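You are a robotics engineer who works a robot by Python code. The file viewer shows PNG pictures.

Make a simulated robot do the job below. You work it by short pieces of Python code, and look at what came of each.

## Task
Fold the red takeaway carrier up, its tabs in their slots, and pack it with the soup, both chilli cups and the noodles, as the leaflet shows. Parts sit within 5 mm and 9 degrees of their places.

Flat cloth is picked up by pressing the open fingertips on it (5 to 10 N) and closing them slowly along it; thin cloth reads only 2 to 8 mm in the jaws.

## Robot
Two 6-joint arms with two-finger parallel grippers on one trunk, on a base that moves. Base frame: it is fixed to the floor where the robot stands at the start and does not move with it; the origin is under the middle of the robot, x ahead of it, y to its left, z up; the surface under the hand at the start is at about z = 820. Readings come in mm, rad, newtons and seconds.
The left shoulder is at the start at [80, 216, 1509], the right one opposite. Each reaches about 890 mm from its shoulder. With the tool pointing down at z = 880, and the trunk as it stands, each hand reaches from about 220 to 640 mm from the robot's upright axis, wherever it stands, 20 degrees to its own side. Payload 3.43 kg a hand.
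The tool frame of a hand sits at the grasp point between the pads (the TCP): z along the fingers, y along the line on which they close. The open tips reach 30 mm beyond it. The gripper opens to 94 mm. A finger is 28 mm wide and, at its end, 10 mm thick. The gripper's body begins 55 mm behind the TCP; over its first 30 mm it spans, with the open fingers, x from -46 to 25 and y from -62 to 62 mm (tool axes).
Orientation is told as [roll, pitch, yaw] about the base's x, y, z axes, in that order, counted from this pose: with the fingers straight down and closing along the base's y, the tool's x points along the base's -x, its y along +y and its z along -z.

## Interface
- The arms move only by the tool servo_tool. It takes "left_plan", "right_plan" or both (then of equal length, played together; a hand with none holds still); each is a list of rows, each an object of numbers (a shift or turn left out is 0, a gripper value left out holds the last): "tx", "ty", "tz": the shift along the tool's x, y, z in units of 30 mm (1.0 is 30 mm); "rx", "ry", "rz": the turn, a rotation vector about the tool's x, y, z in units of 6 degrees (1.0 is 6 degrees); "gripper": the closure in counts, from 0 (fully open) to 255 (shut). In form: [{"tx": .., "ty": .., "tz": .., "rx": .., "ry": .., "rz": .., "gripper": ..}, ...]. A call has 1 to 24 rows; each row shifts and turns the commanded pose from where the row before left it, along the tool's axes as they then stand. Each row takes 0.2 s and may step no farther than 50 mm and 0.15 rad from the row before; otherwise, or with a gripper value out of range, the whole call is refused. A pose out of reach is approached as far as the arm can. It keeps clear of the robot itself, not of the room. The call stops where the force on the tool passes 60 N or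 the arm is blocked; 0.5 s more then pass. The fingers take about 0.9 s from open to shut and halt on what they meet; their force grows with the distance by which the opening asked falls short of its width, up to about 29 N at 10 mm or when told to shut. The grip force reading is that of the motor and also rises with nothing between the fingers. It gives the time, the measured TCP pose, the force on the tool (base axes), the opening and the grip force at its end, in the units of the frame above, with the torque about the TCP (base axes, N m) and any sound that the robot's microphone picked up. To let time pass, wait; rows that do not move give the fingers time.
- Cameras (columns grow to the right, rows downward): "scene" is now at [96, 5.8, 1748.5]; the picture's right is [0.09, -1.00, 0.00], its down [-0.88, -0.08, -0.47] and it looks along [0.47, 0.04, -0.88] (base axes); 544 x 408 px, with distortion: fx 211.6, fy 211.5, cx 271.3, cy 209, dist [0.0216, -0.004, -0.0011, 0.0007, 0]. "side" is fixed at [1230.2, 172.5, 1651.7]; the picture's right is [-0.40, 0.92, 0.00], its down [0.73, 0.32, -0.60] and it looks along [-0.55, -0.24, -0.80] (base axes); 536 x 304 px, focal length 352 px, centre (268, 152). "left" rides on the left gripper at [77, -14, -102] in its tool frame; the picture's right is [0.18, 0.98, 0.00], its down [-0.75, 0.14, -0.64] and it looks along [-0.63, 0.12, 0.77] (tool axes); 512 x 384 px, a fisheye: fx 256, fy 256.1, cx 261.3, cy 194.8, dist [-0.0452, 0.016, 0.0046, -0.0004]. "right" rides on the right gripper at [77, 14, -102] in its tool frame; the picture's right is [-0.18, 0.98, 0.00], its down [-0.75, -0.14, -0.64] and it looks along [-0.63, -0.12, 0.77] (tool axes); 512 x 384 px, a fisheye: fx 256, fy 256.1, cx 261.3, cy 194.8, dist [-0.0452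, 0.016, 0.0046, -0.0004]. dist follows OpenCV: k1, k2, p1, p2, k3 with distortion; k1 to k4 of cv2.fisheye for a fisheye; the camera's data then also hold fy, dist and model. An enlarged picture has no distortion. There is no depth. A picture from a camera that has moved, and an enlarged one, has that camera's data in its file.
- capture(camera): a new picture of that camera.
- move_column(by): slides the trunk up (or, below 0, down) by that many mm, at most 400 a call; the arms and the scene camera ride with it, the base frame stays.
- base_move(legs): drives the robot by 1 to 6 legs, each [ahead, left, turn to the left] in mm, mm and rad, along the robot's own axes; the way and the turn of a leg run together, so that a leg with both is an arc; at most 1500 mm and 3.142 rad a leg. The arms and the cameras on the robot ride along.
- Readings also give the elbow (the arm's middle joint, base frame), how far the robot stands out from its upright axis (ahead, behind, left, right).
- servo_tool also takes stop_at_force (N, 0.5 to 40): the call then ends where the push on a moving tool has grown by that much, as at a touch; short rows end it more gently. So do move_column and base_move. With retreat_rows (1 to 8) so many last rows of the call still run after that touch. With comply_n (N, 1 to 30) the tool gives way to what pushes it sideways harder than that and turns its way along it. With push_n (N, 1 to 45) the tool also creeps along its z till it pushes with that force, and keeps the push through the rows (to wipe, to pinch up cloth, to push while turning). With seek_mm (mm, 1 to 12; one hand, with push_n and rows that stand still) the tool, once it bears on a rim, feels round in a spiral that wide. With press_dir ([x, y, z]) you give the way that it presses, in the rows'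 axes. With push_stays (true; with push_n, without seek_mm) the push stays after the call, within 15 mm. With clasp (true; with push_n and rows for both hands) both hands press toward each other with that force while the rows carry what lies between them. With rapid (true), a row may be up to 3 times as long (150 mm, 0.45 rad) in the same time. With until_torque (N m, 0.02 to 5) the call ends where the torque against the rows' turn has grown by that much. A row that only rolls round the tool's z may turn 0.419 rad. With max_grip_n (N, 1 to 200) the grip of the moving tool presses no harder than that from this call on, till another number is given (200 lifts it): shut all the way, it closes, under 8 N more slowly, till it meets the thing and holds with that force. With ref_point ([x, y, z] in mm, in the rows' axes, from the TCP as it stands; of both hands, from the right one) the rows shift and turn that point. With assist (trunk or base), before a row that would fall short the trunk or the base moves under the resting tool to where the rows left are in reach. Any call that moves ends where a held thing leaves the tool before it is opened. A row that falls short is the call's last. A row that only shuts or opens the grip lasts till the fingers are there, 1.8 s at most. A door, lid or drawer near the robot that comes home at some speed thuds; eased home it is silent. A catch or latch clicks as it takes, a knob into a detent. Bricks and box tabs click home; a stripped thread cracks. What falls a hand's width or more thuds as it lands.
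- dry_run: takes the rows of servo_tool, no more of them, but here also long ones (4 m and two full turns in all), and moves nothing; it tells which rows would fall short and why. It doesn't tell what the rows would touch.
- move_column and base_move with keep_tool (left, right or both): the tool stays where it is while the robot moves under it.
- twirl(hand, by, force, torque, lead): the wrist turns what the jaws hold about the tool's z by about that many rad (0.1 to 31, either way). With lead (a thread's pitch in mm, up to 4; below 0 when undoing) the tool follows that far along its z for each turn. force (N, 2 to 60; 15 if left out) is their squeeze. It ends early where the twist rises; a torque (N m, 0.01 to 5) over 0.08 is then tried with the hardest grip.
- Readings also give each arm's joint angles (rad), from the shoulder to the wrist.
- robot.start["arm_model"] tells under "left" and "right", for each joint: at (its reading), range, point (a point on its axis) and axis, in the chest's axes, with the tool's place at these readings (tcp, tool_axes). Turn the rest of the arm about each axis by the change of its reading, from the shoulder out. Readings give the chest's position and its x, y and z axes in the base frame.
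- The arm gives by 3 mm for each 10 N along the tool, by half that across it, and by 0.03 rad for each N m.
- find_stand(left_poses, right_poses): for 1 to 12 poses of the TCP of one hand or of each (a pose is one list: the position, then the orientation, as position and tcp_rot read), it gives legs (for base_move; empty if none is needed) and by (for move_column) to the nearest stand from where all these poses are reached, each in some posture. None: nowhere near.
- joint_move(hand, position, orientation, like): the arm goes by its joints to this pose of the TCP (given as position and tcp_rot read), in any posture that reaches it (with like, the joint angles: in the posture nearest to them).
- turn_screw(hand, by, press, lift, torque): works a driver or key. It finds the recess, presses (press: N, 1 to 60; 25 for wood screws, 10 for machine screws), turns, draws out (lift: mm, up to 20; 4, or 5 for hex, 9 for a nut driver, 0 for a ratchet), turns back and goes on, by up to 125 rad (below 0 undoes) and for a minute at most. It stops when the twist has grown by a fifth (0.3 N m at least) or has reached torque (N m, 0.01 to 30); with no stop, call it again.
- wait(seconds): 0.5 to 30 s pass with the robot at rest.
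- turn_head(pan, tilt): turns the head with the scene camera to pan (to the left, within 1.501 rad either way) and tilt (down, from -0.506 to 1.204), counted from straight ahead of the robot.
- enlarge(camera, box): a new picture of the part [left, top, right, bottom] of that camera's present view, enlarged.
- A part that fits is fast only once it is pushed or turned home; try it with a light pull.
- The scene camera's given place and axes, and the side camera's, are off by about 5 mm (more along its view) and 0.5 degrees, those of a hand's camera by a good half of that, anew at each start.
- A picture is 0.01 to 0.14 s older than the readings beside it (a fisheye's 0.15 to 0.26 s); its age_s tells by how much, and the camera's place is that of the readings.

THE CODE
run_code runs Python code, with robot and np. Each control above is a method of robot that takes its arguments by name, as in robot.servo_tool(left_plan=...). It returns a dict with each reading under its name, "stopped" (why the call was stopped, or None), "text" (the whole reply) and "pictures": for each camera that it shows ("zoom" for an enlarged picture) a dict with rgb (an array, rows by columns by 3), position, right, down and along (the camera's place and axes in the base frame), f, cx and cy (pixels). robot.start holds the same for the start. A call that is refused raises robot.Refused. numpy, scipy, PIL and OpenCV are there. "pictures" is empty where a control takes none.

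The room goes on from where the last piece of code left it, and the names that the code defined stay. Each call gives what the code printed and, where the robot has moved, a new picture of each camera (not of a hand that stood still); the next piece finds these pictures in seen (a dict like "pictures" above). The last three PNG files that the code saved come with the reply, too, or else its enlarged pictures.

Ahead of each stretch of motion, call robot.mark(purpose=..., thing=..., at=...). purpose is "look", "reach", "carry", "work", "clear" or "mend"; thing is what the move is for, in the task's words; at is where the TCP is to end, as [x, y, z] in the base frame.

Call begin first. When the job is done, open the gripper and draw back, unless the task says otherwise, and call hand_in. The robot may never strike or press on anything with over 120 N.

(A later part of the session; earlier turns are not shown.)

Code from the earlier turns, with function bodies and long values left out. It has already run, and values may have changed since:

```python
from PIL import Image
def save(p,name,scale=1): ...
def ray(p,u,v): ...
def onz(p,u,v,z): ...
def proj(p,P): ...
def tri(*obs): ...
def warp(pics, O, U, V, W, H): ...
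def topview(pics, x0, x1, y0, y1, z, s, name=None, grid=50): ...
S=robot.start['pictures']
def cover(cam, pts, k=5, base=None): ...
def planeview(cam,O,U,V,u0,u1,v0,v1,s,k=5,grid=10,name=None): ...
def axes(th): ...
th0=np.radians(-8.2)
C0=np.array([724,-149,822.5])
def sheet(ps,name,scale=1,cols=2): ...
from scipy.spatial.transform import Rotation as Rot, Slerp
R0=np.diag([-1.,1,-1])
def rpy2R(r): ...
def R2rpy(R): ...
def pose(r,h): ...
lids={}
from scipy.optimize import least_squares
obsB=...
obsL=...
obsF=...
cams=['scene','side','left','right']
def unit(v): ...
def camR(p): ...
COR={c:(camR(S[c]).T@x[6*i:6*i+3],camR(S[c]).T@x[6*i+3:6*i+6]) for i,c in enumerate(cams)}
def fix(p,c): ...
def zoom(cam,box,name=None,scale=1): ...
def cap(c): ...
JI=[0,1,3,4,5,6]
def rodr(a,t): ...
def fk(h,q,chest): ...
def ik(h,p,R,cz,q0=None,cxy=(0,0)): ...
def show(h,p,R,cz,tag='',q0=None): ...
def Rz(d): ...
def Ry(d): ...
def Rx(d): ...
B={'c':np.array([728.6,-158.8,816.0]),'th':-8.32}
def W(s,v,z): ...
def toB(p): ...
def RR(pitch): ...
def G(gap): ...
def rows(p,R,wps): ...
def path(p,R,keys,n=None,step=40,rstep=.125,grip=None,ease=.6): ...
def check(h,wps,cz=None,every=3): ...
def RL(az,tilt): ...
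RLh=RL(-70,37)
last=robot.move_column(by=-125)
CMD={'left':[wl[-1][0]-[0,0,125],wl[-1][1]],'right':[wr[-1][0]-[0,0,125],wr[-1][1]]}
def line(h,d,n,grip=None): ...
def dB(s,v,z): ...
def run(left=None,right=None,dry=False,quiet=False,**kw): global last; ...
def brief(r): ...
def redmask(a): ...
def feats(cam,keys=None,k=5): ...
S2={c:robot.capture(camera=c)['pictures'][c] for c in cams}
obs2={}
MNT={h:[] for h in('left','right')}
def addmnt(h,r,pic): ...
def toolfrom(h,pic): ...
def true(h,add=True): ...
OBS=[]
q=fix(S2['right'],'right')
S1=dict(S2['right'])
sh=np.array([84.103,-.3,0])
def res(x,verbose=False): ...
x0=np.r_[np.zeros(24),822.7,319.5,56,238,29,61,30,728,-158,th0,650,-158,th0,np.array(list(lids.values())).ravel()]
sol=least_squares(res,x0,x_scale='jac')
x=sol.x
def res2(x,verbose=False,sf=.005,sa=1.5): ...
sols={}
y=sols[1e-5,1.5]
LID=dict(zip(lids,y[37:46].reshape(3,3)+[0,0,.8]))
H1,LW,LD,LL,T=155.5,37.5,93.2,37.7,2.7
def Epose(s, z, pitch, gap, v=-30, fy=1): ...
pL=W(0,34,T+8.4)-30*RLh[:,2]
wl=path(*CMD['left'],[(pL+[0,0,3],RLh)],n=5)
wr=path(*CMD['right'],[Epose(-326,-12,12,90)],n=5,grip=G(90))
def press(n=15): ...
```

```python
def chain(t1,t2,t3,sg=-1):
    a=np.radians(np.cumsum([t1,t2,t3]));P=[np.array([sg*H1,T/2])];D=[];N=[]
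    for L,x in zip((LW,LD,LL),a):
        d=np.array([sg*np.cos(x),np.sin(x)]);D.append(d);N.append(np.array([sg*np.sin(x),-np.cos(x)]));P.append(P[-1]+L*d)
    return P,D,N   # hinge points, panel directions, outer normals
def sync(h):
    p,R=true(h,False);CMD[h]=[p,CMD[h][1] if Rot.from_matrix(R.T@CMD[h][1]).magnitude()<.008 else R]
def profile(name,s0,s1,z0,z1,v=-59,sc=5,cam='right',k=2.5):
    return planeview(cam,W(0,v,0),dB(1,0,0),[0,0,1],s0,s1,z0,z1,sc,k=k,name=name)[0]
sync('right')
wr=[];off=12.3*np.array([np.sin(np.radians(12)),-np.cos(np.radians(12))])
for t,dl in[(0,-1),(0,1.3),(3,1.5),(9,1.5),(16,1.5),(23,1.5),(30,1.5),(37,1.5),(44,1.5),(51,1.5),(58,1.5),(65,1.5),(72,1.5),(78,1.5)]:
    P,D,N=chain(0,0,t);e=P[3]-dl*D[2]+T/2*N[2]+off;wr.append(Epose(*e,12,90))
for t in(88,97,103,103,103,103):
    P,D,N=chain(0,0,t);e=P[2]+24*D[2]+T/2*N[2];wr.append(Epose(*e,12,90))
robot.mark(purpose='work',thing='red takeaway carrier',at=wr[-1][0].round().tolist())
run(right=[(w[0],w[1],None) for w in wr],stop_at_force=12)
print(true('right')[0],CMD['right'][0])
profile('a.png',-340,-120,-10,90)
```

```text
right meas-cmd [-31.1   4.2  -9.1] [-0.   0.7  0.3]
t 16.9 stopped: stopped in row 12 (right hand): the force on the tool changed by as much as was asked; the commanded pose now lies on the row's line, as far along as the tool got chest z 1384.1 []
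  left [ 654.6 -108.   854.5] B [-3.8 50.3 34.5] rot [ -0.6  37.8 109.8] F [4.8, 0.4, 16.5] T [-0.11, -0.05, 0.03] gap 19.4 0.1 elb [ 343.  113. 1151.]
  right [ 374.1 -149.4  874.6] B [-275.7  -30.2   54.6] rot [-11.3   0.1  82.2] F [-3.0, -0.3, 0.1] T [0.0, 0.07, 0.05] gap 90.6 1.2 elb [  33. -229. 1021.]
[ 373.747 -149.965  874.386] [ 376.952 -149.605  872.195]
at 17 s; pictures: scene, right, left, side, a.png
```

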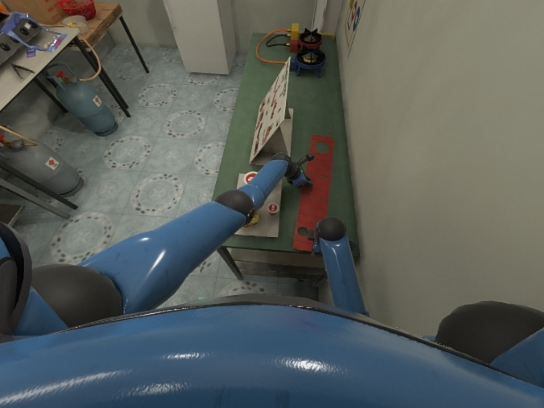

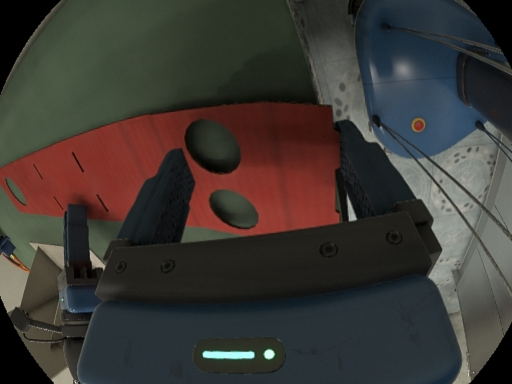

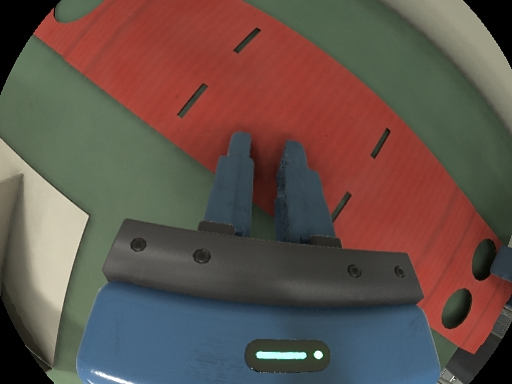

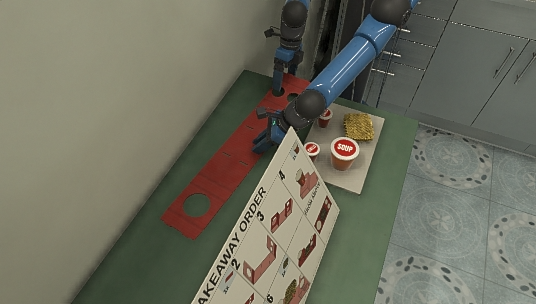

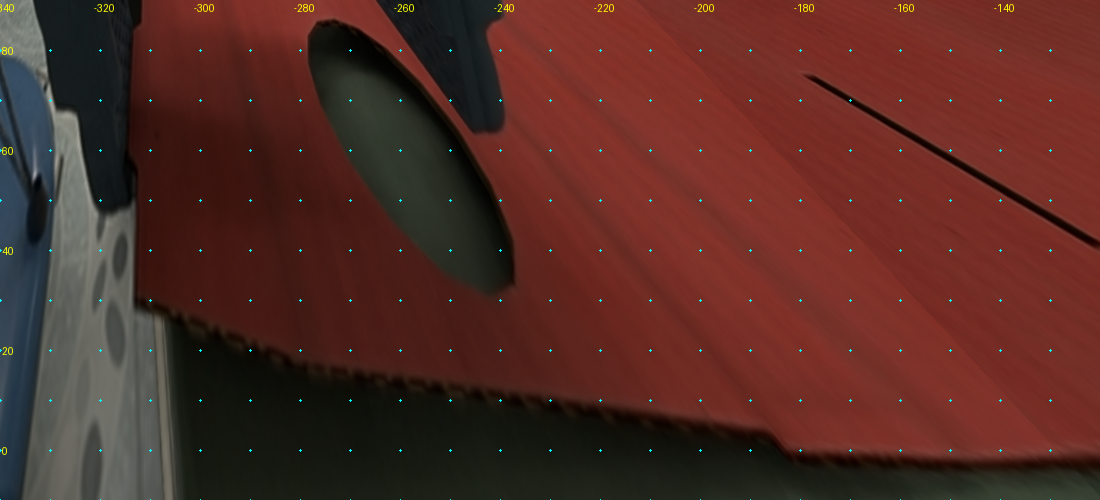

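```python
FE={'hl':(-239.4,29.2,44,44),'hr':(-239.4,-29.2,44,44),'hs':(239.4,0,72,72),'snl':(-61.66,30.16,4.6,27.6),'snr':(-61.66,-30.16,4.6,27.6),'sfl':(61.66,30.16,4.6,27.6),'sfr':(61.66,-30.16,4.6,27.6)}
def fitB(f):
    A=np.array([FE[k][:2] for k in f]);Q=np.array(list(f.values()));a=A-A.mean(0);q=Q-Q.mean(0)
    t=np.degrees(np.arctan2((a[:,0]*q[:,1]-a[:,1]*q[:,0]).sum(),(a*q).sum()))
    return Q.mean(0)-Rz(t)[:2,:2]@A.mean(0),t
FB={}
for c in('side','left','right'):
    f=feats(c,['snl','snr','sfl','sfr','hs']);FB[c]=fitB(f) if len(f)>1 else None;print(c,{k:np.round(v,1).tolist() for k,v in f.items()},FB[c])
d,t=FB['side'];B['c']=W(*d,0);B['th']+=t;print(B)
profile('a.png',-340,-120,-10,60,sc=6)
zoom('right',[240,80,370,210],'b.png',2)
zoom('side',[225,60,315,125],'c.png',2)
```

```text
side {'snr': [-54.7, -30.1], 'sfl': [68.1, 31.3], 'sfr': [68.6, -29.1], 'hs': [246.1, 2.6]} (array([6.693, 0.588]), np.float64(0.48574963926260883))
left {'snr': [-56.5, -27.3], 'sfl': [65.4, 33.6], 'sfr': [65.9, -26.2]} (array([4.286, 3.249]), np.float64(0.49356037518971646))
right {'snl': [-55.6, 32.1], 'snr': [-55.3, -29.0], 'hs': [249.2, 4.7]} (array([7.417, 2.212]), np.float64(0.5842175803679229))
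{'c': array([ 658.01 , -158.659,  820.   ]), 'th': np.float64(-7.604250360737391)}
at 17 s; pictures: a.png, b.png, c.png
```

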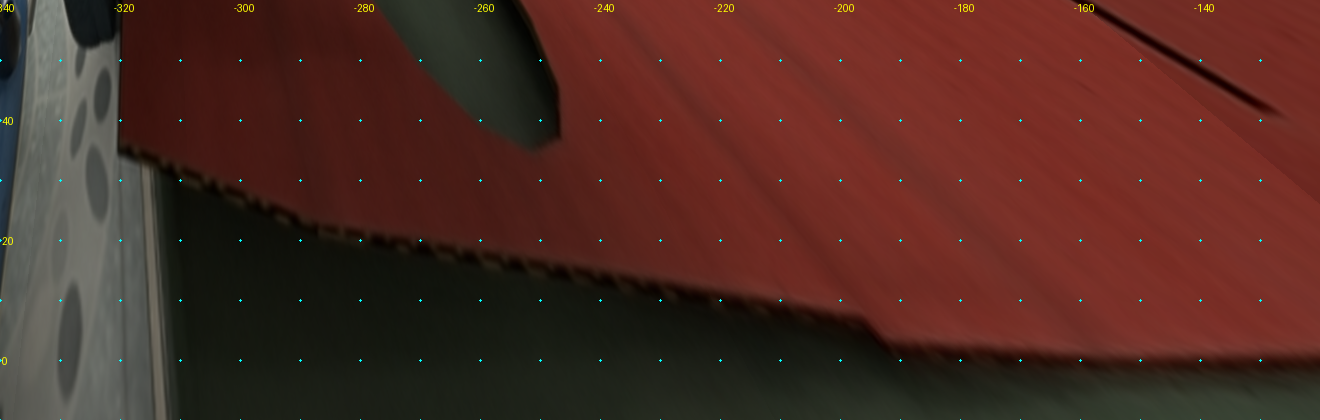

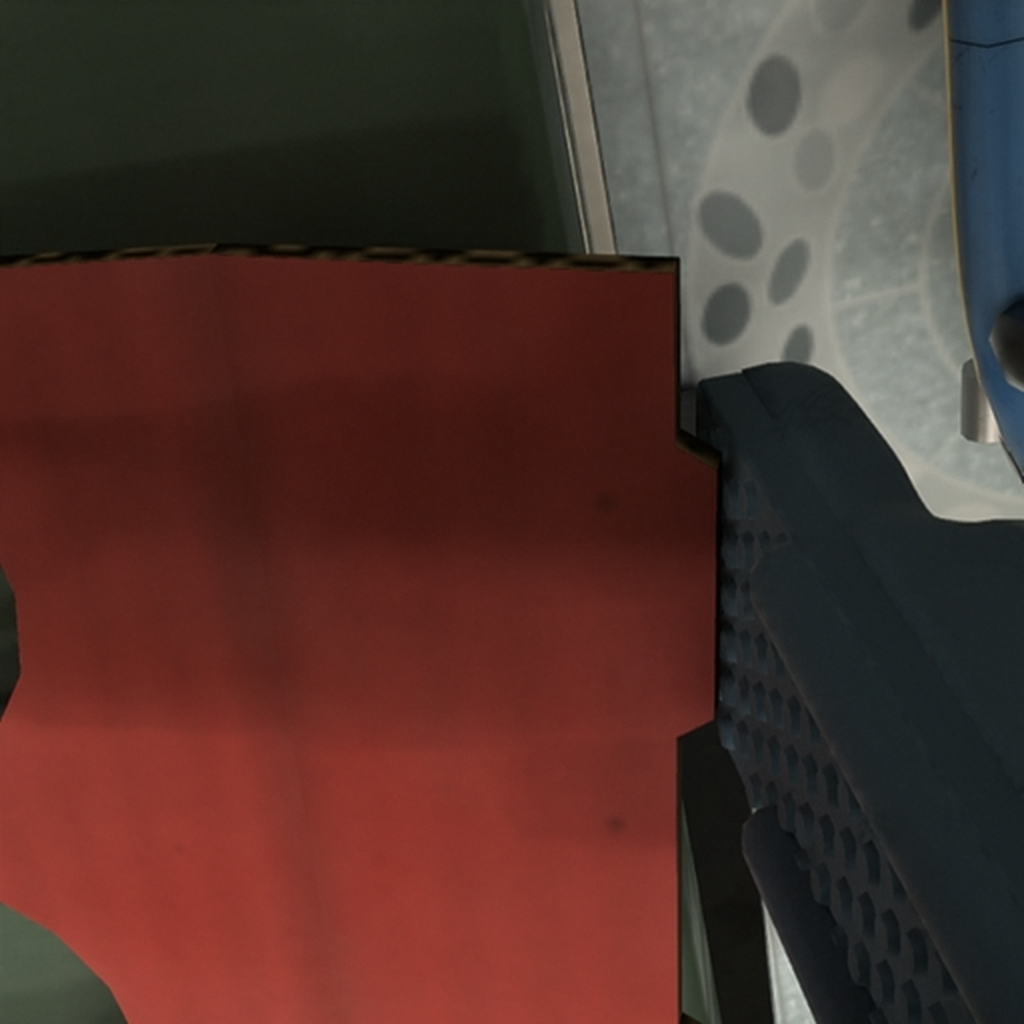

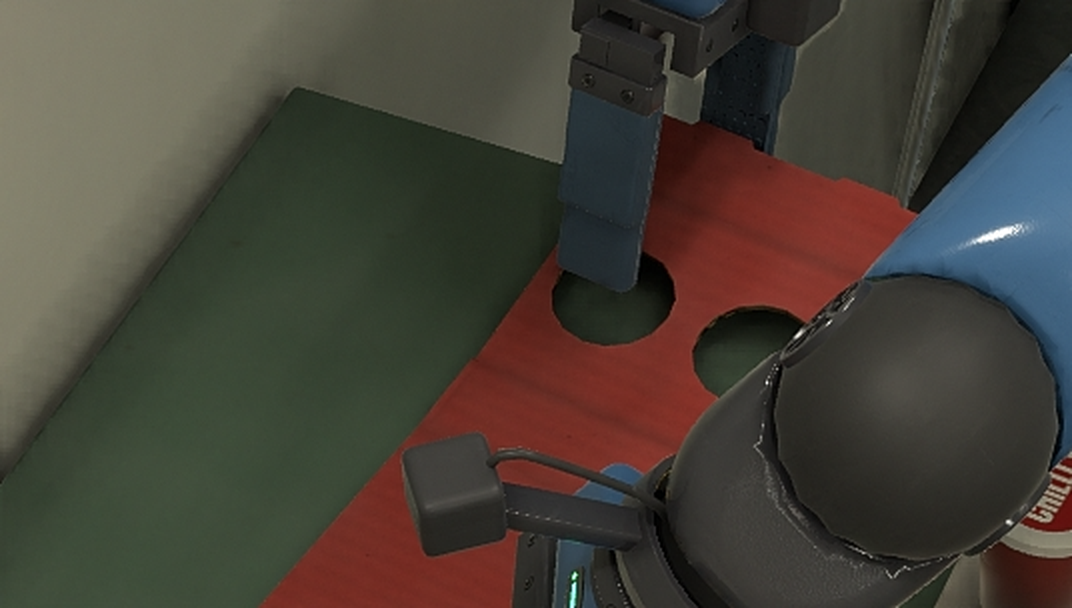

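```python
sync('right');p,R=CMD['right']
E0=toB(p+R@[0,45.3,30])[[0,2]];p0=np.degrees(np.arctan2(dB(1,0,0)@R[:,2],-R[2,2]));print(E0,p0)
dn=lambda p:np.array([np.sin(np.radians(p)),-np.cos(np.radians(p))])
h1=np.array([-H1,T/2]);c0=E0-8.5*dn(p0)-h1;r0=np.linalg.norm(c0);ps0=np.degrees(np.arctan2(c0[1],-c0[0]));print(r0,ps0)
v0=toB(p)[1];wr=[]
for ps in[9.5,12.5,16,20,24,28,33,38,44,50,56,63,70,77,84,90,95,98,98,98,98]:
    pt=np.interp(ps,[ps0,40,98],[p0,20,27]);o=8.5+np.interp(ps+pt,[ps0+p0,30,45,60,72,85,100],[0,.8,1.7,3.2,8,15,20])
    u=np.array([-np.cos(np.radians(ps)),np.sin(np.radians(ps))])
    e=h1+r0*u+o*dn(pt) if ps+pt<90 else h1+(r0-o)*u
    wr.append(Epose(*e,pt,90.6,v=v0)[:2]+(None,))
check('right',wr,every=4)
robot.mark(purpose='work',thing='red takeaway carrier',at=wr[-1][0].round().tolist())
run(right=wr)
profile('a.png',-300,-40,-10,190,sc=4)
zoom('side',[190,40,340,160],'b.png',2)
```

```text
[-321.403   16.037] 11.380477494651652
169.15380077975436 7.821720176761777
0 err 0.0 [-0.27 -0.25  2.11 -0.08 -1.67 -1.18] elb [  30. -230. 1024.] wr [ 333. -144. 1080.] tcp [ 374. -150.  879.]
4 err 0.0 [-0.28 -0.23  2.22 -0.11 -1.74 -1.19] elb [  36. -228. 1023.] wr [ 330. -144. 1119.] tcp [ 385. -151.  922.]
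8 err 0.0 [-0.26 -0.14  2.28 -0.14 -1.81 -1.24] elb [  67. -219. 1020.] wr [ 345. -146. 1162.] tcp [ 416. -156.  970.]
12 err 0.0 [-0.19  0.04  2.19 -0.13 -1.83 -1.31] elb [ 131. -206. 1024.] wr [ 399. -153. 1189.] tcp [ 481. -164. 1001.]
16 err 0.0 [-0.15  0.16  2.05 -0.13 -1.76 -1.34] elb [ 174. -201. 1033.] wr [ 448. -160. 1192.] tcp [ 539. -172. 1009.]
20 err 0.0 [-0.15  0.17  2.02 -0.13 -1.74 -1.34] elb [ 178. -201. 1034.] wr [ 454. -161. 1191.] tcp [ 546. -173. 1008.]
right meas-cmd [ 2.3 -1.1  1.3] [ 0.1 -0.5 -0.2]
t 21.9 stopped: None chest z 1384.1 []
  left [ 654.5 -108.   854.5] B [-10.2  49.7  34.5] rot [ -0.5  37.7 109.8] F [2.4, 0.5, 17.0] T [-0.13, -0.02, 0.01] gap 19.4 0.2 elb [ 340.  113. 1152.]
  right [ 548.3 -174.1 1009.2] B [-106.7  -29.8  189.2] rot [-27.5  -0.2  82.2] F [-0.7, 1.3, 0.3] T [-0.02, 0.02, -0.02] gap 90.1 0.4 elb [ 181. -199. 1032.]
at 22 s; pictures: scene, right, side, a.png, b.png
```

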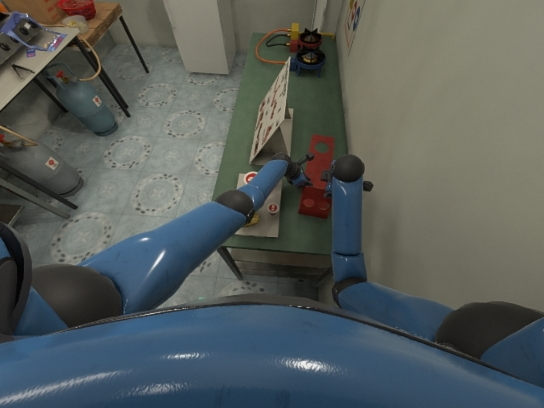

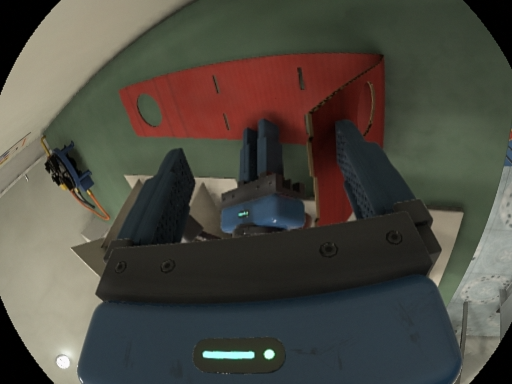

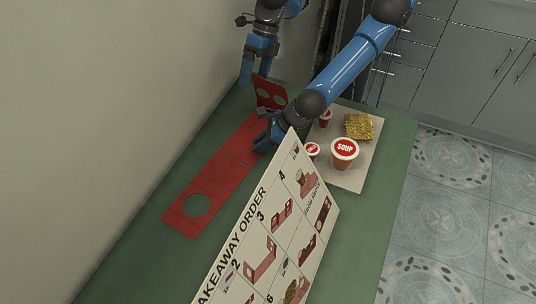

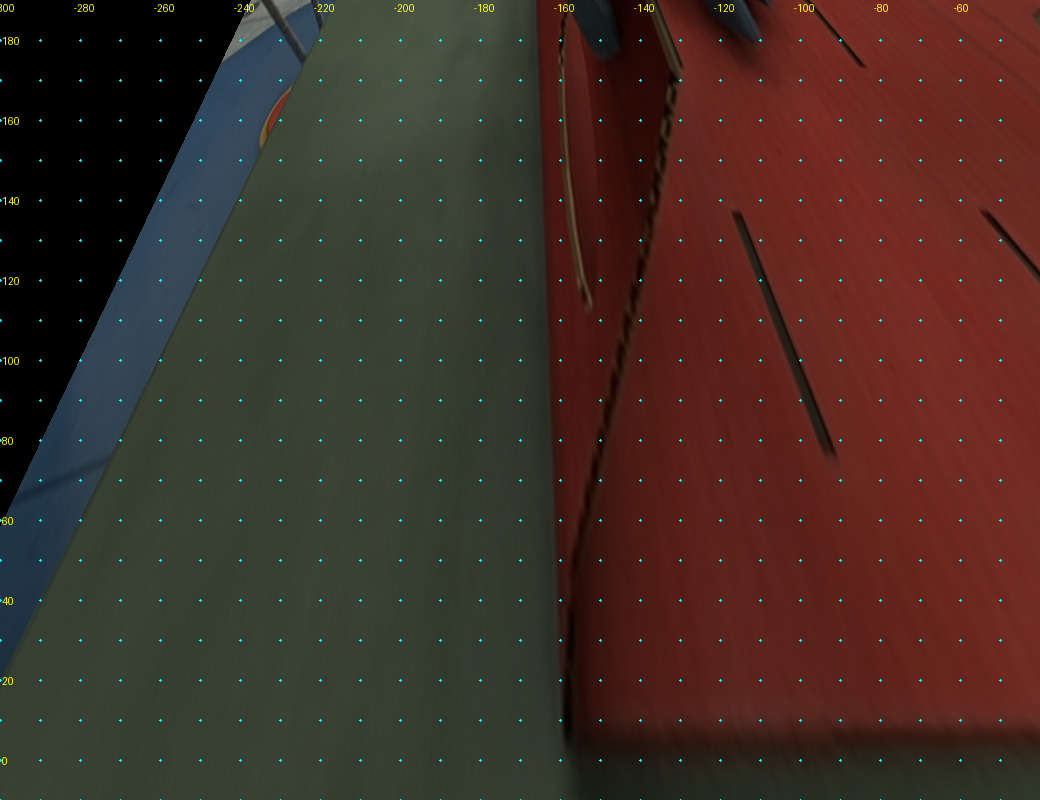

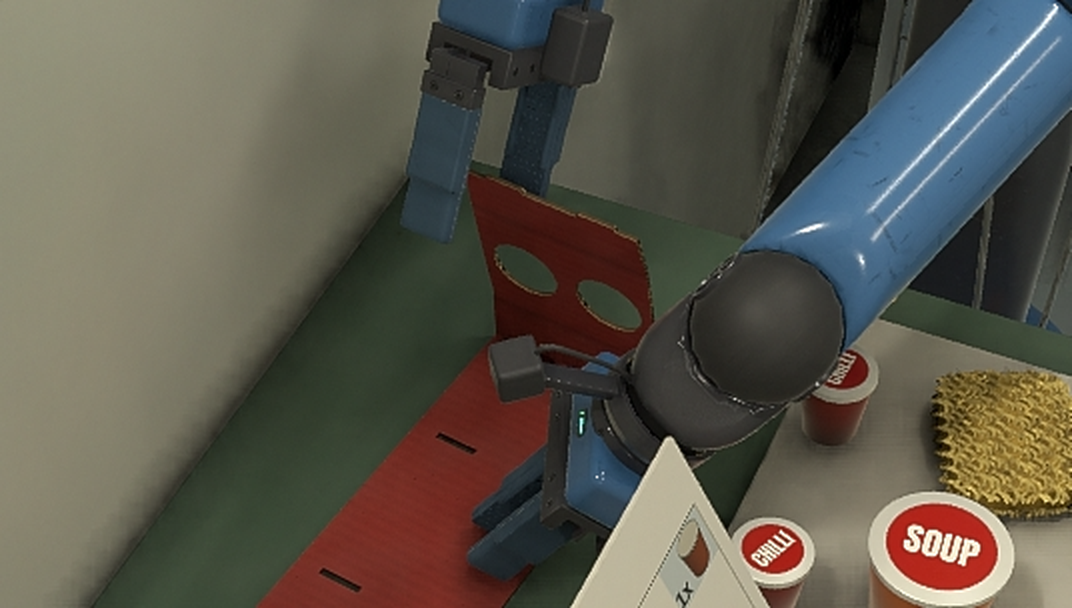

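```python
p,R=CMD['right']
robot.mark(purpose='clear',thing='red takeaway carrier',at=(p+dB(-8,0,42)).round().tolist())
run(right=path(p,R,[(p+dB(-8,0,42),R)],n=4))
profile('a.png',-300,-40,-10,190,sc=4)
for c in('side','left','right'):
    f=feats(c,['snl','snr','sfl','sfr','hs']);FB[c]=fitB(f) if len(f)>1 else None;print(c,{k:np.round(v,1).tolist() for k,v in f.items()},FB[c])
```

```text
right meas-cmd [1.5 0.2 0.5] [ 0.2 -0.6 -0.2]
t 23.1 stopped: None chest z 1384.1 []
  left [ 654.5 -108.   854.5] B [-10.2  49.7  34.5] rot [ -0.5  37.7 109.8] F [1.8, 0.8, 16.1] T [-0.16, -0.06, 0.06] gap 19.4 0.1 elb [ 340.  113. 1152.]
  right [ 539.5 -171.7 1050.4] B [-115.7  -28.6  230.4] rot [-27.6  -0.3  82.2] F [0.3, -0.2, 0.0] T [0.0, 0.02, -0.02] gap 89.8 0.1 elb [ 195. -199. 1041.]
side {'snr': [-61.7, -30.3], 'sfl': [61.6, 30.1], 'sfr': [61.6, -30.3], 'hs': [239.4, 0.1]} (array([-0.054, -0.116]), np.float64(0.043554713095154386))
left {'snr': [-63.1, -27.4], 'sfl': [59.4, 32.5], 'sfr': [59.4, -27.4]} (array([-2.02,  2.61]), np.float64(0.012219949549872463))
right {'snl': [-64.6, 32.4], 'snr': [-64.6, -28.3], 'sfl': [59.5, 32.5], 'sfr': [59.5, -28.2], 'hs': [238.3, 2.4]} (array([-2.26 ,  2.102]), np.float64(0.05206358023530156))
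at 23 s; pictures: scene, right, side, a.png
```

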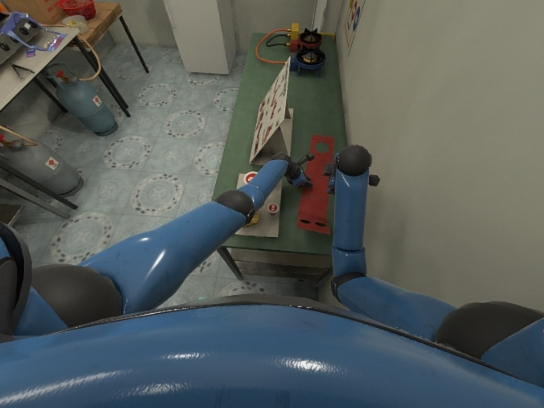

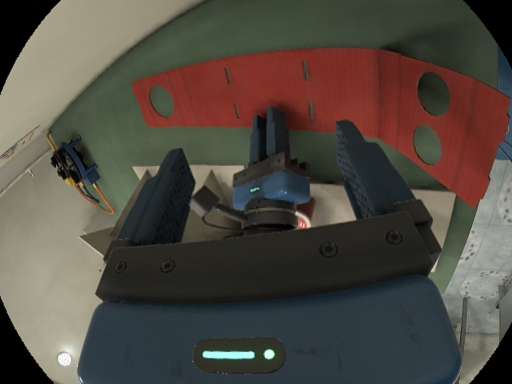

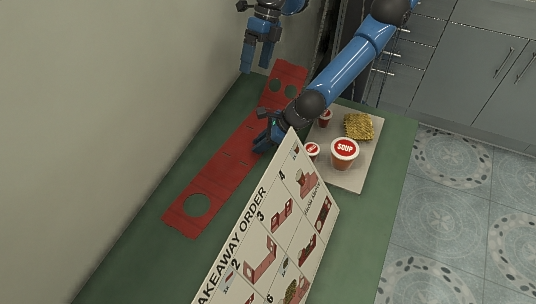

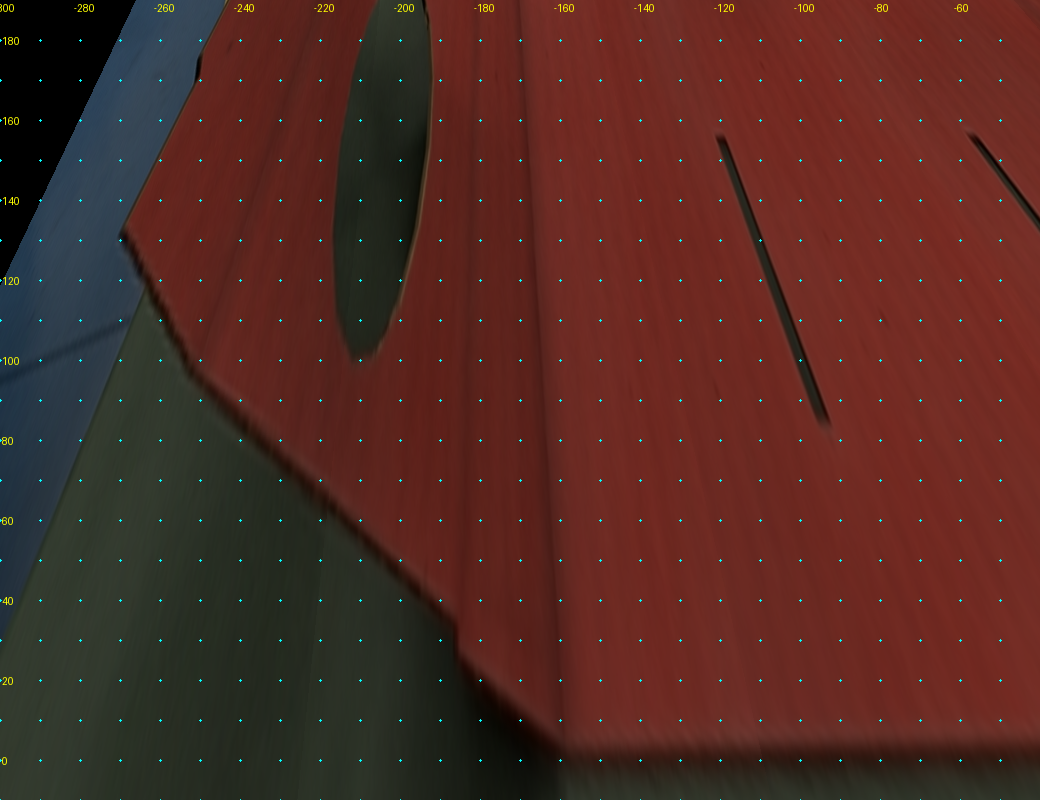

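```python
from scipy.spatial import cKDTree
def boxpts(x0,x1,y0,y1,z0,z1,st=9):
    g=[np.linspace(a,b,max(2,int(abs(b-a)/st)+1)) for a,b in((x0,x1),(y0,y1),(z0,z1))]
    P=np.array(np.meshgrid(*g)).reshape(3,-1).T
    m=np.isin(P[:,0],[x0,x1])|np.isin(P[:,1],[y0,y1])|np.isin(P[:,2],[z0,z1]);return P[m]
def parts(h,p,R,pts,gap=10):
    tf=lambda P:np.atleast_2d(P)@R.T+p;seg=lambda a,b,n=12:np.linspace(a,b,n);w=max(50,gap/2+15)
    return {'fing':(tf(np.vstack([boxpts(-14,14,s*gap/2,s*(gap/2+10),5,30) for s in(1,-1)]+[boxpts(-16,16,s*gap/2,s*(gap/2+14),-55,5) for s in(1,-1)])),0),
      'body':(tf(boxpts(-25,25,-w,w,-105,-55)),0),'box':(tf(boxpts(-46,-25,-18,18,-100,-55)),0),
      'cam':(tf([86,-16 if h=='left' else 16,-113]),25),'wrist':(tf(seg([0,0,-130],[0,0,-205],5)),41),
      'fore':(seg(pts[5],pts[4]),38),'elb':(seg(pts[4],pts[3],6),48),'upper':(seg(pts[3],pts[2]),55)}
def sdbox(P,lo,hi):
    d=np.maximum(np.array(lo)-P,P-np.array(hi));return np.linalg.norm(np.maximum(d,0),axis=1)+np.minimum(d.max(1),0)
def sdcyl(P,c,r):
    d=np.stack([np.hypot(P[:,0]-c[0],P[:,1]-c[1])-r,P[:,2]-c[2]],1);return np.linalg.norm(np.maximum(d,0),axis=1)+np.minimum(d.max(1),0)
OB={'table':lambda P:sdbox(P,[346,-320,0],[2000,283,820]),'tray':lambda P:sdbox(P,[391,-2,0],[696,200,829]),'wall':lambda P:P[:,1]+325,
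    'soup':lambda P:sdcyl(P,LID['soup'],39),'cF':lambda P:sdcyl(P,LID['cF'],24),'cN':lambda P:sdcyl(P,LID['cN'],24),'nood':lambda P:sdbox(P,[415,75,0],[540,190,858]),
    'leaf':lambda P:sdbox(P,[755,-25,0],[1185,165,1088])}
def clear(pa):
    out=[]
    for k,(P,r) in pa.items():
        for o,f in OB.items():
            if k=='fing' and o=='table':continue
            out.append((round(float(f(P).min()-r)),k,o))
    return sorted(out)[:2]
def between(pa,pb):
    return min((round(float(cKDTree(P).query(Q)[0].min()-r-s)),k,l) for k,(P,r) in pa.items() for l,(Q,s) in pb.items())
def flap(t,sg):
    P,_,_=chain(*t,sg);return {'flap':(np.array([W(q[0],v,q[1]) for i in range(3) for q in np.linspace(P[i],P[i+1],8) for v in np.linspace(-59,59,9)]),1.5)}
def side(t,sg,al,l=20,vt=52):
    # left hand's grip on the leg from the left: middle of the finger ends l from the leg's crease, at v=vt
    P,D,N=chain(*t,sg);ell=dB(D[2][0],0,D[2][1]);vv=dB(0,1,0);a=np.radians(al)
    z=np.sin(a)*ell-np.cos(a)*vv;x=-np.cos(a)*ell-np.sin(a)*vv;R=np.stack([x,np.cross(z,x),z],1)
    c=P[2]+l*D[2];return (W(c[0],vt,c[1])-30*z,R,None)
def multi_ik(h,p,R,cz):
    out=[]
    for q5 in(-2,-1,1,2):
        for q6 in(-1,1):
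            for q7 in(-2,0,2):
                q,e,_=ik(h,p,R,cz,[-.4,.2,0,1.3,q5,q6,q7])
                if e<.5 and not any(np.abs(q-o).max()<.05 for o in out):out.append(q)
    return out
B0={'c':W(-2.1,2.3,0),'th':B['th']+.04};print(B0)
def study(sg,seq,cz,hold,qi=None):
    qh,eh,ph=ik('right',*hold,cz);pr=parts('right',*hold,ph,40);print('hold err %.1f'%eh,qh[JI].round(2),clear(pr))
    w=side(seq[-1][:3],sg,seq[-1][3]);sl=multi_ik('left',w[0],w[1],cz);print([s[JI].round(2).tolist() for s in sl])
    q=[s for s in sl if s[5]<0][0] if qi is None else sl[qi]
    for s in seq[::-1]:
        w=side(s[:3],sg,s[3]);q,e,pts=ik('left',w[0],w[1],cz,q);pa=parts('left',w[0],w[1],pts)
        print(s,'e%.0f'%e,q[JI].round(2),pts[5].round(),clear(pa),between(pa,pr),between(flap(s[:3],sg),pr))
B.update(c=np.array([400,-212,820.]),th=-7.6)
hold=(W(0,-30,32.7),RR(0))
study(-1,[(44,0,0,33),(55,10,15,33),(60,20,35,33),(62,30,55,33),(64,40,75,33),(68,55,88,33),(78,72,92,33),(90,90,90,33)],1384,hold)
study(1,[(55,0,0,0),(75,3,3,0),(88,5,25,0),(88,5,55,0),(88,5,87,0),(88,5,87,33),(88,30,90,15),(88,30,90,33),(85,60,92,33),(90,90,90,33)],1330,hold)
B.update(c=B0['c'].copy(),th=B0['th'])
profile('a.png',-300,-40,-10,190,sc=3)
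```

```text
{'c': array([ 656.232, -156.102,  820.   ]), 'th': np.float64(-7.5642503607373905)}
hold err 0.0 [ 0.08 -0.1   1.91  0.   -1.81 -1.52] [(-25, 'cam', 'wall'), (42, 'wrist', 'wall')]
[[-0.53, -0.04, 1.55, -2.17, 1.21, -1.39], [-0.53, -0.04, 1.55, 0.97, -1.21, 1.75]]
(90, 90, 90, 33) e0 [-0.53 -0.04  1.55  0.97 -1.21  1.75] [371.  43. 967.] [(27, 'box', 'table'), (44, 'body', 'table')] (60, 'fing', 'fing') (27, 'flap', 'fing')
(78, 72, 92, 33) e0 [-0.64 -0.22  1.84  0.88 -0.92  1.51] [ 301.   53. 1000.] [(68, 'box', 'table'), (85, 'body', 'table')] (52, 'fing', 'body') (29, 'flap', 'body')
(68, 55, 88, 33) e0 [-0.82 -0.4   1.94  0.95 -0.45  1.03] [223.  63. 990.] [(102, 'box', 'table'), (106, 'body', 'table')] (72, 'fing', 'body') (35, 'flap', 'body')
(64, 40, 75, 33) e0 [-0.98 -0.46  1.83 -0.62  0.25  2.16] [178.  69. 944.] [(110, 'body', 'table'), (124, 'box', 'table')] (65, 'fing', 'fore') (35, 'flap', 'fore')
(62, 30, 55, 33) e0 [-0.99 -0.41  1.61 -0.32  0.7   1.38] [175.  69. 889.] [(111, 'body', 'table'), (131, 'wrist', 'table')] (55, 'fing', 'elb') (16, 'flap', 'fore')
(60, 20, 35, 33) e0 [-0.9  -0.3   1.39 -0.52  1.12  1.04] [199.  66. 848.] [(106, 'body', 'table'), (109, 'wrist', 'table')] (50, 'fing', 'elb') (-4, 'flap', 'elb')
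(55, 10, 15, 33) e0 [-0.78 -0.2   1.24 -0.82  1.47  0.64] [237.  61. 830.] [(68, 'wrist', 'table'), (71, 'fore', 'table')] (56, 'fing', 'elb') (-13, 'flap', 'elb')
(44, 0, 0, 33) e0 [-0.71 -0.16  1.23 -1.16  1.63  0.17] [263.  58. 837.] [(44, 'wrist', 'table'), (47, 'fore', 'table')] (71, 'fing', 'elb') (27, 'flap', 'elb')
hold err 0.0 [ 0.08 -0.07  2.05  0.   -1.98 -1.52] [(-25, 'cam', 'wall'), (42, 'wrist', 'wall')]
[[-0.43, 0.28, 1.32, -2.17, 1.34, -1.38], [-0.43, 0.28, 1.32, 0.97, -1.34, 1.76]]
(90, 90, 90, 33) e0 [-0.43  0.28  1.32  0.97 -1.34  1.76] [495.  27. 967.] [(16, 'wrist', 'cN'), (27, 'box', 'table')] (60, 'fing', 'fing') (27, 'flap', 'fing')
(85, 60, 92, 33) e0 [-0.38  0.53  1.06  1.1  -1.66  2.2 ] [ 573.   16. 1003.] [(58, 'box', 'cN'), (63, 'wrist', 'cN')] (52, 'fing', 'body') (23, 'flap', 'body')
(88, 30, 90, 33) e2 [-0.36  0.95  0.22  1.21 -1.73  2.25] [638.   8. 993.] [(64, 'wrist', 'cF'), (71, 'fore', 'cF')] (69, 'fing', 'body') (29, 'flap', 'body')
(88, 30, 90, 15) e23 [-0.33  0.95  0.03  1.45 -1.62  2.08] [610.  36. 942.] [(20, 'fore', 'cF'), (23, 'fore', 'soup')] (66, 'fing', 'body') (29, 'flap', 'body')
(88, 5, 87, 33) e47 [-0.33  0.94  0.22  1.39 -1.75  2.7 ] [640.  26. 986.] [(23, 'wrist', 'leaf'), (37, 'wrist', 'cF')] (95, 'fing', 'body') (63, 'flap', 'body')
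(88, 5, 87, 0) e30 [-0.31  0.92  0.03  1.68 -1.53  2.52] [602.  46. 927.] [(6, 'fore', 'soup'), (7, 'fore', 'cF')] (89, 'fing', 'body') (63, 'flap', 'body')
(88, 5, 55, 0) e36 [-0.31  0.92  0.03  1.71 -1.54  3.  ] [602.  46. 927.] [(7, 'fore', 'cF'), (7, 'fore', 'soup')] (87, 'fing', 'body') (70, 'flap', 'body')
(88, 5, 25, 0) e116 [-0.35  0.84  0.03  1.93 -1.5   3.  ] [564.  39. 885.] [(-4, 'fore', 'cN'), (13, 'fore', 'cF')] (94, 'fing', 'body') (87, 'flap', 'body')
(75, 3, 3, 0) e223 [-0.51  0.78  0.03  2.49 -1.19  3.  ] [505. -21. 853.] [(-24, 'fore', 'cN'), (-7, 'fore', 'tray')] (133, 'fing', 'body') (122, 'flap', 'body')
(55, 0, 0, 0) e274 [-0.6   0.86  0.03  2.86 -0.67  3.  ] [510. -82. 894.] [(21, 'wrist', 'cF'), (35, 'wrist', 'soup')] (110, 'fore', 'box') (123, 'flap', 'fing')
at 23 s; pictures: a.png
```

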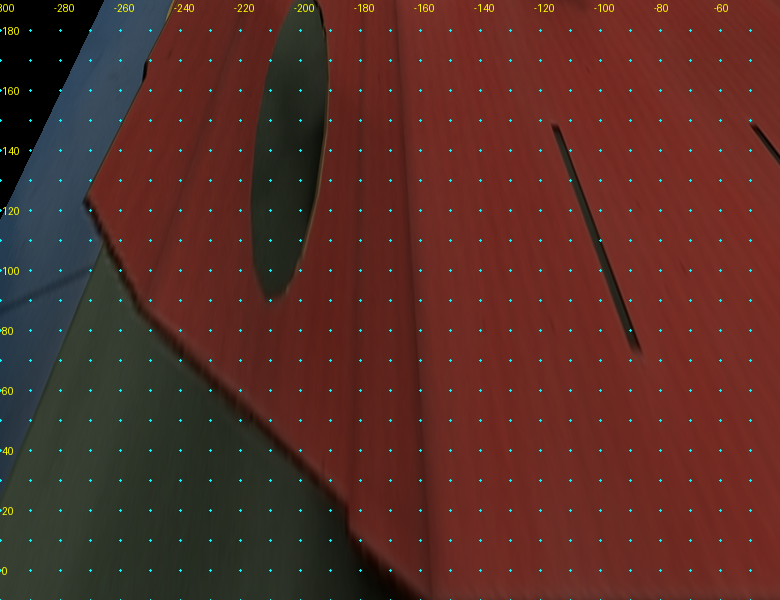

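```python
B.update(c=np.array([440,-226,820.]),th=-1)
hold=(W(50,25,32.7),RR(0))
for al in(24,):
    study(-1,[(44,0,0,al),(60,5,5,al),(72,10,18,al),(78,15,37,al),(80,22,58,al),(80,32,75,al),(80,48,85,al),(84,68,90,al),(90,90,90,al)],1384,hold)
R=Rz(B['th'])@Ry(-30)@R0;hold=(W(-5,-10,10)-30*R[:,2],R)
study(1,[(55,0,0,-3),(75,5,5,0),(85,12,22,0),(88,15,50,0),(90,20,72,8),(90,32,85,22),(88,55,90,30),(90,90,90,30)],1220,hold,qi=0)
B.update(c=np.array([560,-226,820.]),th=-1)
hold=(W(50,25,32.7),RR(0))
study(-1,[(44,0,0,-8),(75,5,5,-4),(85,12,22,0),(88,15,50,0),(90,20,72,8),(90,32,85,22),(88,55,90,30),(90,90,90,30)],1384,hold)
B.update(c=B0['c'].copy(),th=B0['th'])
```

```text
hold err 0.0 [-0.03  0.15  1.61  0.   -1.77 -1.52] [(12, 'cam', 'wall'), (55, 'upper', 'wall')]
[[-0.52, 0.01, 1.4, -1.96, 1.05, -1.52], [-0.52, 0.01, 1.4, 1.18, -1.05, 1.62]]
(90, 90, 90, 24) e0 [-0.52  0.01  1.4   1.18 -1.05  1.62] [382.  42. 934.] [(11, 'box', 'table'), (31, 'body', 'table')] (64, 'fing', 'body') (77, 'flap', 'fing')
(84, 68, 90, 24) e0 [-0.6  -0.13  1.66  1.11 -0.83  1.34] [332.  43. 969.] [(50, 'box', 'table'), (56, 'body', 'table')] (56, 'fing', 'body') (69, 'flap', 'body')
(80, 48, 85, 24) e0 [-0.72 -0.25  1.78  1.21 -0.54  0.83] [277.  44. 973.] [(71, 'body', 'table'), (82, 'box', 'table')] (54, 'fing', 'fore') (52, 'flap', 'elb')
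(80, 32, 75, 24) e0 [-0.81 -0.31  1.76  1.74 -0.37 -0.09] [243.  44. 954.] [(79, 'body', 'table'), (104, 'box', 'table')] (30, 'fing', 'elb') (29, 'flap', 'elb')
(80, 22, 58, 24) e0 [-0.85 -0.31  1.66  2.36 -0.49 -1.12] [231.  44. 924.] [(87, 'body', 'table'), (103, 'wrist', 'table')] (14, 'fing', 'elb') (19, 'flap', 'elb')
(78, 15, 37, 24) e0 [-0.83 -0.26  1.53  2.47 -0.79 -1.72] [238.  44. 893.] [(81, 'body', 'table'), (89, 'wrist', 'table')] (6, 'fing', 'elb') (-5, 'flap', 'elb')
(72, 10, 18, 24) e0 [-0.78 -0.21  1.42  2.36 -1.05 -2.15] [252.  44. 875.] [(68, 'wrist', 'table'), (71, 'fore', 'table')] (8, 'fing', 'elb') (-18, 'flap', 'elb')
(60, 5, 5, 24) e0 [-0.77 -0.19  1.38  2.2  -1.22 -2.57] [257.  44. 867.] [(60, 'wrist', 'table'), (63, 'fore', 'table')] (18, 'fing', 'elb') (2, 'flap', 'elb')
(44, 0, 0, 24) e0 [-0.79 -0.2   1.35  2.04 -1.29 -2.97] [250.  44. 860.] [(55, 'cam', 'table'), (63, 'wrist', 'table')] (44, 'fing', 'upper') (37, 'flap', 'upper')
hold err 0.0 [ 0.08 -0.18  2.45  0.03 -1.75 -0.05] [(39, 'body', 'wall'), (49, 'wrist', 'wall')]
[[-0.41, 0.33, 1.56, -2.2, 1.41, -1.09], [-0.41, 0.33, 1.56, 0.94, -1.41, 2.05]]
(90, 90, 90, 30) e0 [-0.41  0.33  1.56 -2.2   1.41 -1.09] [507.  28. 956.] [(9, 'wrist', 'cN'), (20, 'fore', 'cN')] (49, 'fing', 'fing') (54, 'flap', 'fing')
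(88, 55, 90, 30) e0 [-0.36  0.57  1.31 -1.97  1.68 -0.58] [585.  27. 993.] [(26, 'elb', 'nood'), (36, 'fore', 'nood')] (75, 'fing', 'fing') (67, 'flap', 'fing')
(90, 32, 85, 22) e0 [-0.32  0.62  1.14 -1.73  1.65 -0.27] [611.  41. 969.] [(23, 'elb', 'nood'), (30, 'fore', 'cN')] (92, 'fing', 'box') (79, 'flap', 'box')
(90, 20, 72, 8) e0 [-0.31  0.5   1.26 -1.61  1.42  0.17] [581.  56. 947.] [(11, 'elb', 'nood'), (15, 'fore', 'nood')] (108, 'fing', 'box') (94, 'flap', 'box')
(88, 15, 50, 0) e0 [-0.31  0.45  1.38 -1.65  1.29  0.75] [563.  59. 959.] [(18, 'fore', 'nood'), (19, 'elb', 'nood')] (118, 'fing', 'box') (116, 'flap', 'box')
(85, 12, 22, 0) e0 [-0.3   0.51  1.32 -1.65  1.3   1.33] [583.  59. 969.] [(16, 'elb', 'nood'), (24, 'fore', 'nood')] (141, 'fing', 'box') (147, 'flap', 'box')
(75, 5, 5, 0) e0 [-0.28  0.66  1.07 -1.61  1.31  1.82] [628.  58. 969.] [(25, 'fore', 'soup'), (30, 'cam', 'cF')] (183, 'fing', 'box') (148, 'flap', 'fing')
(55, 0, 0, -3) e3 [-0.25  1.07  0.22 -1.56  1.35  1.91] [690.  57. 956.] [(19, 'cam', 'cF'), (20, 'wrist', 'leaf')] (232, 'cam', 'fing') (148, 'flap', 'fing')
hold err 0.0 [-0.03  0.52  1.07  0.   -1.59 -1.53] [(12, 'cam', 'wall'), (56, 'upper', 'wall')]
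[[-0.41, 0.34, 1.03, -2.06, 1.13, -1.55], [-0.41, 0.34, 1.03, 1.08, -1.13, 1.59]]
(90, 90, 90, 30) e0 [-0.41  0.34  1.03  1.08 -1.13  1.59] [502.  31. 956.] [(8, 'wrist', 'cN'), (22, 'box', 'table')] (61, 'body', 'box') (77, 'flap', 'fing')
(88, 55, 90, 30) e0 [-0.49  0.1   1.48  1.   -0.85  1.26] [423.  32. 993.] [(53, 'box', 'cN'), (55, 'wrist', 'cN')] (49, 'cam', 'elb') (62, 'flap', 'body')
(90, 32, 85, 22) e0 [-0.49  0.02  1.49  1.38 -0.76  0.54] [398.  47. 969.] [(56, 'box', 'cN'), (56, 'wrist', 'cN')] (70, 'fing', 'body') (71, 'flap', 'body')
(90, 20, 72, 8) e0 [-0.42  0.1   1.33  1.65 -1.04 -0.12] [429.  61. 947.] [(32, 'wrist', 'cN'), (43, 'fore', 'cN')] (61, 'fing', 'fore') (65, 'flap', 'elb')
(88, 15, 50, 0) e0 [-0.39  0.14  1.32  1.61 -1.2  -0.59] [447.  63. 959.] [(38, 'wrist', 'cN'), (45, 'fore', 'cN')] (45, 'fing', 'fore') (49, 'flap', 'fore')
(85, 12, 22, 0) e0 [-0.41  0.08  1.43  1.6  -1.18 -1.13] [427.  63. 969.] [(54, 'cam', 'tray'), (55, 'wrist', 'cN')] (30, 'fing', 'elb') (29, 'flap', 'elb')
(75, 5, 5, -4) e0 [-0.47 -0.05  1.63  1.49 -1.12 -1.62] [380.  64. 986.] [(44, 'cam', 'tray'), (47, 'cam', 'table')] (30, 'fing', 'elb') (20, 'flap', 'elb')
(44, 0, 0, -8) e0 [-0.65 -0.27  1.72  1.55 -0.83 -2.46] [278.  64. 949.] [(25, 'cam', 'table'), (45, 'cam', 'tray')] (90, 'fing', 'elb') (94, 'flap', 'upper')
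at 23 s; pictures: none, as the robot has not moved
```

```python
B.update(c=np.array([588,-205,820.]),th=-7.6)
hold=(W(45,22,32.7),RR(0))
study(-1,[(44,0,0,-8),(75,5,5,-4),(85,12,22,0),(88,15,50,0),(90,20,72,8),(90,32,85,22),(88,55,90,33),(90,90,90,33)],1384,hold)
B.update(c=B0['c'].copy(),th=B0['th'])
sync('left');p,R=CMD['left'];d=np.array([588,-205,820.])-B['c']
robot.mark(purpose='work',thing='red takeaway carrier',at=(p+d).round().tolist())
run(left=path(p,R,[(p+d,R)],n=9,ease=.45),push_n=10,press_dir=(R.T@[0,0,-1.]).tolist())
B['c']=B['c']+d
def locate(cs=('side','left','right'),keys=('snl','snr','sfl','sfr','hs')):
    for c in cs:
        f=feats(c,list(keys));FB[c]=fitB(f) if len(f)>1 else None;print(c,{k:np.round(v,1).tolist() for k,v in f.items()},FB[c])
locate()
planeview('side',W(0,0,2.7),dB(1,0,0),dB(0,1,0),-200,350,-120,100,2.5,k=3,name='a.png')
```

```text
hold err 0.0 [-0.05  0.62  0.9   0.   -1.52 -1.39] [(28, 'cam', 'wall'), (57, 'upper', 'wall')]
[[-0.33, 0.52, 0.78, -2.1, 1.26, -1.7], [-0.33, 0.52, 0.78, 1.04, -1.26, 1.44]]
(90, 90, 90, 33) e0 [-0.33  0.52  0.78  1.04 -1.26  1.44] [559.  50. 967.] [(18, 'body', 'cN'), (19, 'wrist', 'cN')] (57, 'body', 'box') (72, 'flap', 'fing')
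(88, 55, 90, 33) e0 [-0.37  0.19  1.38  1.03 -1.03  1.14] [ 475.   61. 1001.] [(32, 'box', 'cN'), (33, 'body', 'cN')] (49, 'fing', 'body') (58, 'flap', 'body')
(90, 32, 85, 22) e0 [-0.33  0.14  1.35  1.42 -1.02  0.45] [458.  85. 969.] [(16, 'body', 'cN'), (31, 'wrist', 'cN')] (66, 'fing', 'body') (66, 'flap', 'body')
(90, 20, 72, 8) e0 [-0.29  0.24  1.15  1.62 -1.28 -0.16] [491.  95. 947.] [(14, 'body', 'cN'), (21, 'wrist', 'cN')] (80, 'fing', 'fore') (80, 'flap', 'body')
(88, 15, 50, 0) e0 [-0.27  0.29  1.12  1.59 -1.43 -0.64] [509.  95. 959.] [(20, 'body', 'cN'), (33, 'wrist', 'cN')] (67, 'fing', 'fore') (59, 'flap', 'fore')
(85, 12, 22, 0) e0 [-0.28  0.22  1.25  1.59 -1.42 -1.17] [489.  98. 969.] [(28, 'cam', 'cN'), (40, 'body', 'cN')] (60, 'fing', 'elb') (43, 'flap', 'elb')
(75, 5, 5, -4) e0 [-0.3   0.07  1.49  1.5  -1.4  -1.65] [443. 103. 986.] [(24, 'cam', 'cN'), (38, 'cam', 'tray')] (60, 'fing', 'elb') (34, 'flap', 'elb')
(44, 0, 0, -8) e0 [-0.37 -0.19  1.65  1.51 -1.23 -2.46] [341. 115. 949.] [(15, 'cam', 'tray'), (24, 'cam', 'table')] (119, 'fing', 'elb') (114, 'flap', 'elb')
left meas-cmd [-2.5  0.3 -0.4] [ 0.3  0.2 -0.1]
t 25.2 stopped: None chest z 1383.0 []
  left [ 584.8 -155.5  854.7] B [-70.9  -8.8  34.7] rot [ -0.5  37.5 109.9] F [1.8, 2.4, 7.6] T [0.02, -0.07, 0.11] gap 19.6 0.0 elb [ 270.  111. 1089.]
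  right [ 540.6 -172.  1049.4] B [-112.5  -31.   229.4] rot [-27.4  -0.2  82.3] F [-0.2, -0.7, -0.2] T [-0.01, -0.01, -0.02] gap 89.8 0.1 elb [ 196. -198. 1038.]
side {'snr': [-54.1, -33.1], 'sfl': [65.8, 33.8], 'sfr': [69.1, -26.3]} (array([5.86 , 0.365]), np.float64(3.1456308537853763))
left {'snr': [-56.2, -30.3], 'sfl': [62.4, 35.2], 'sfr': [65.3, -24.2]} (array([2.795, 2.571]), np.float64(2.8654583099784743))
right {'snr': [-53.3, -29.7], 'sfl': [66.5, 37.3], 'sfr': [69.5, -23.0]} (array([6.505, 3.796]), np.float64(3.123866644805496))
at 25 s; pictures: scene, left, side, a.png
```

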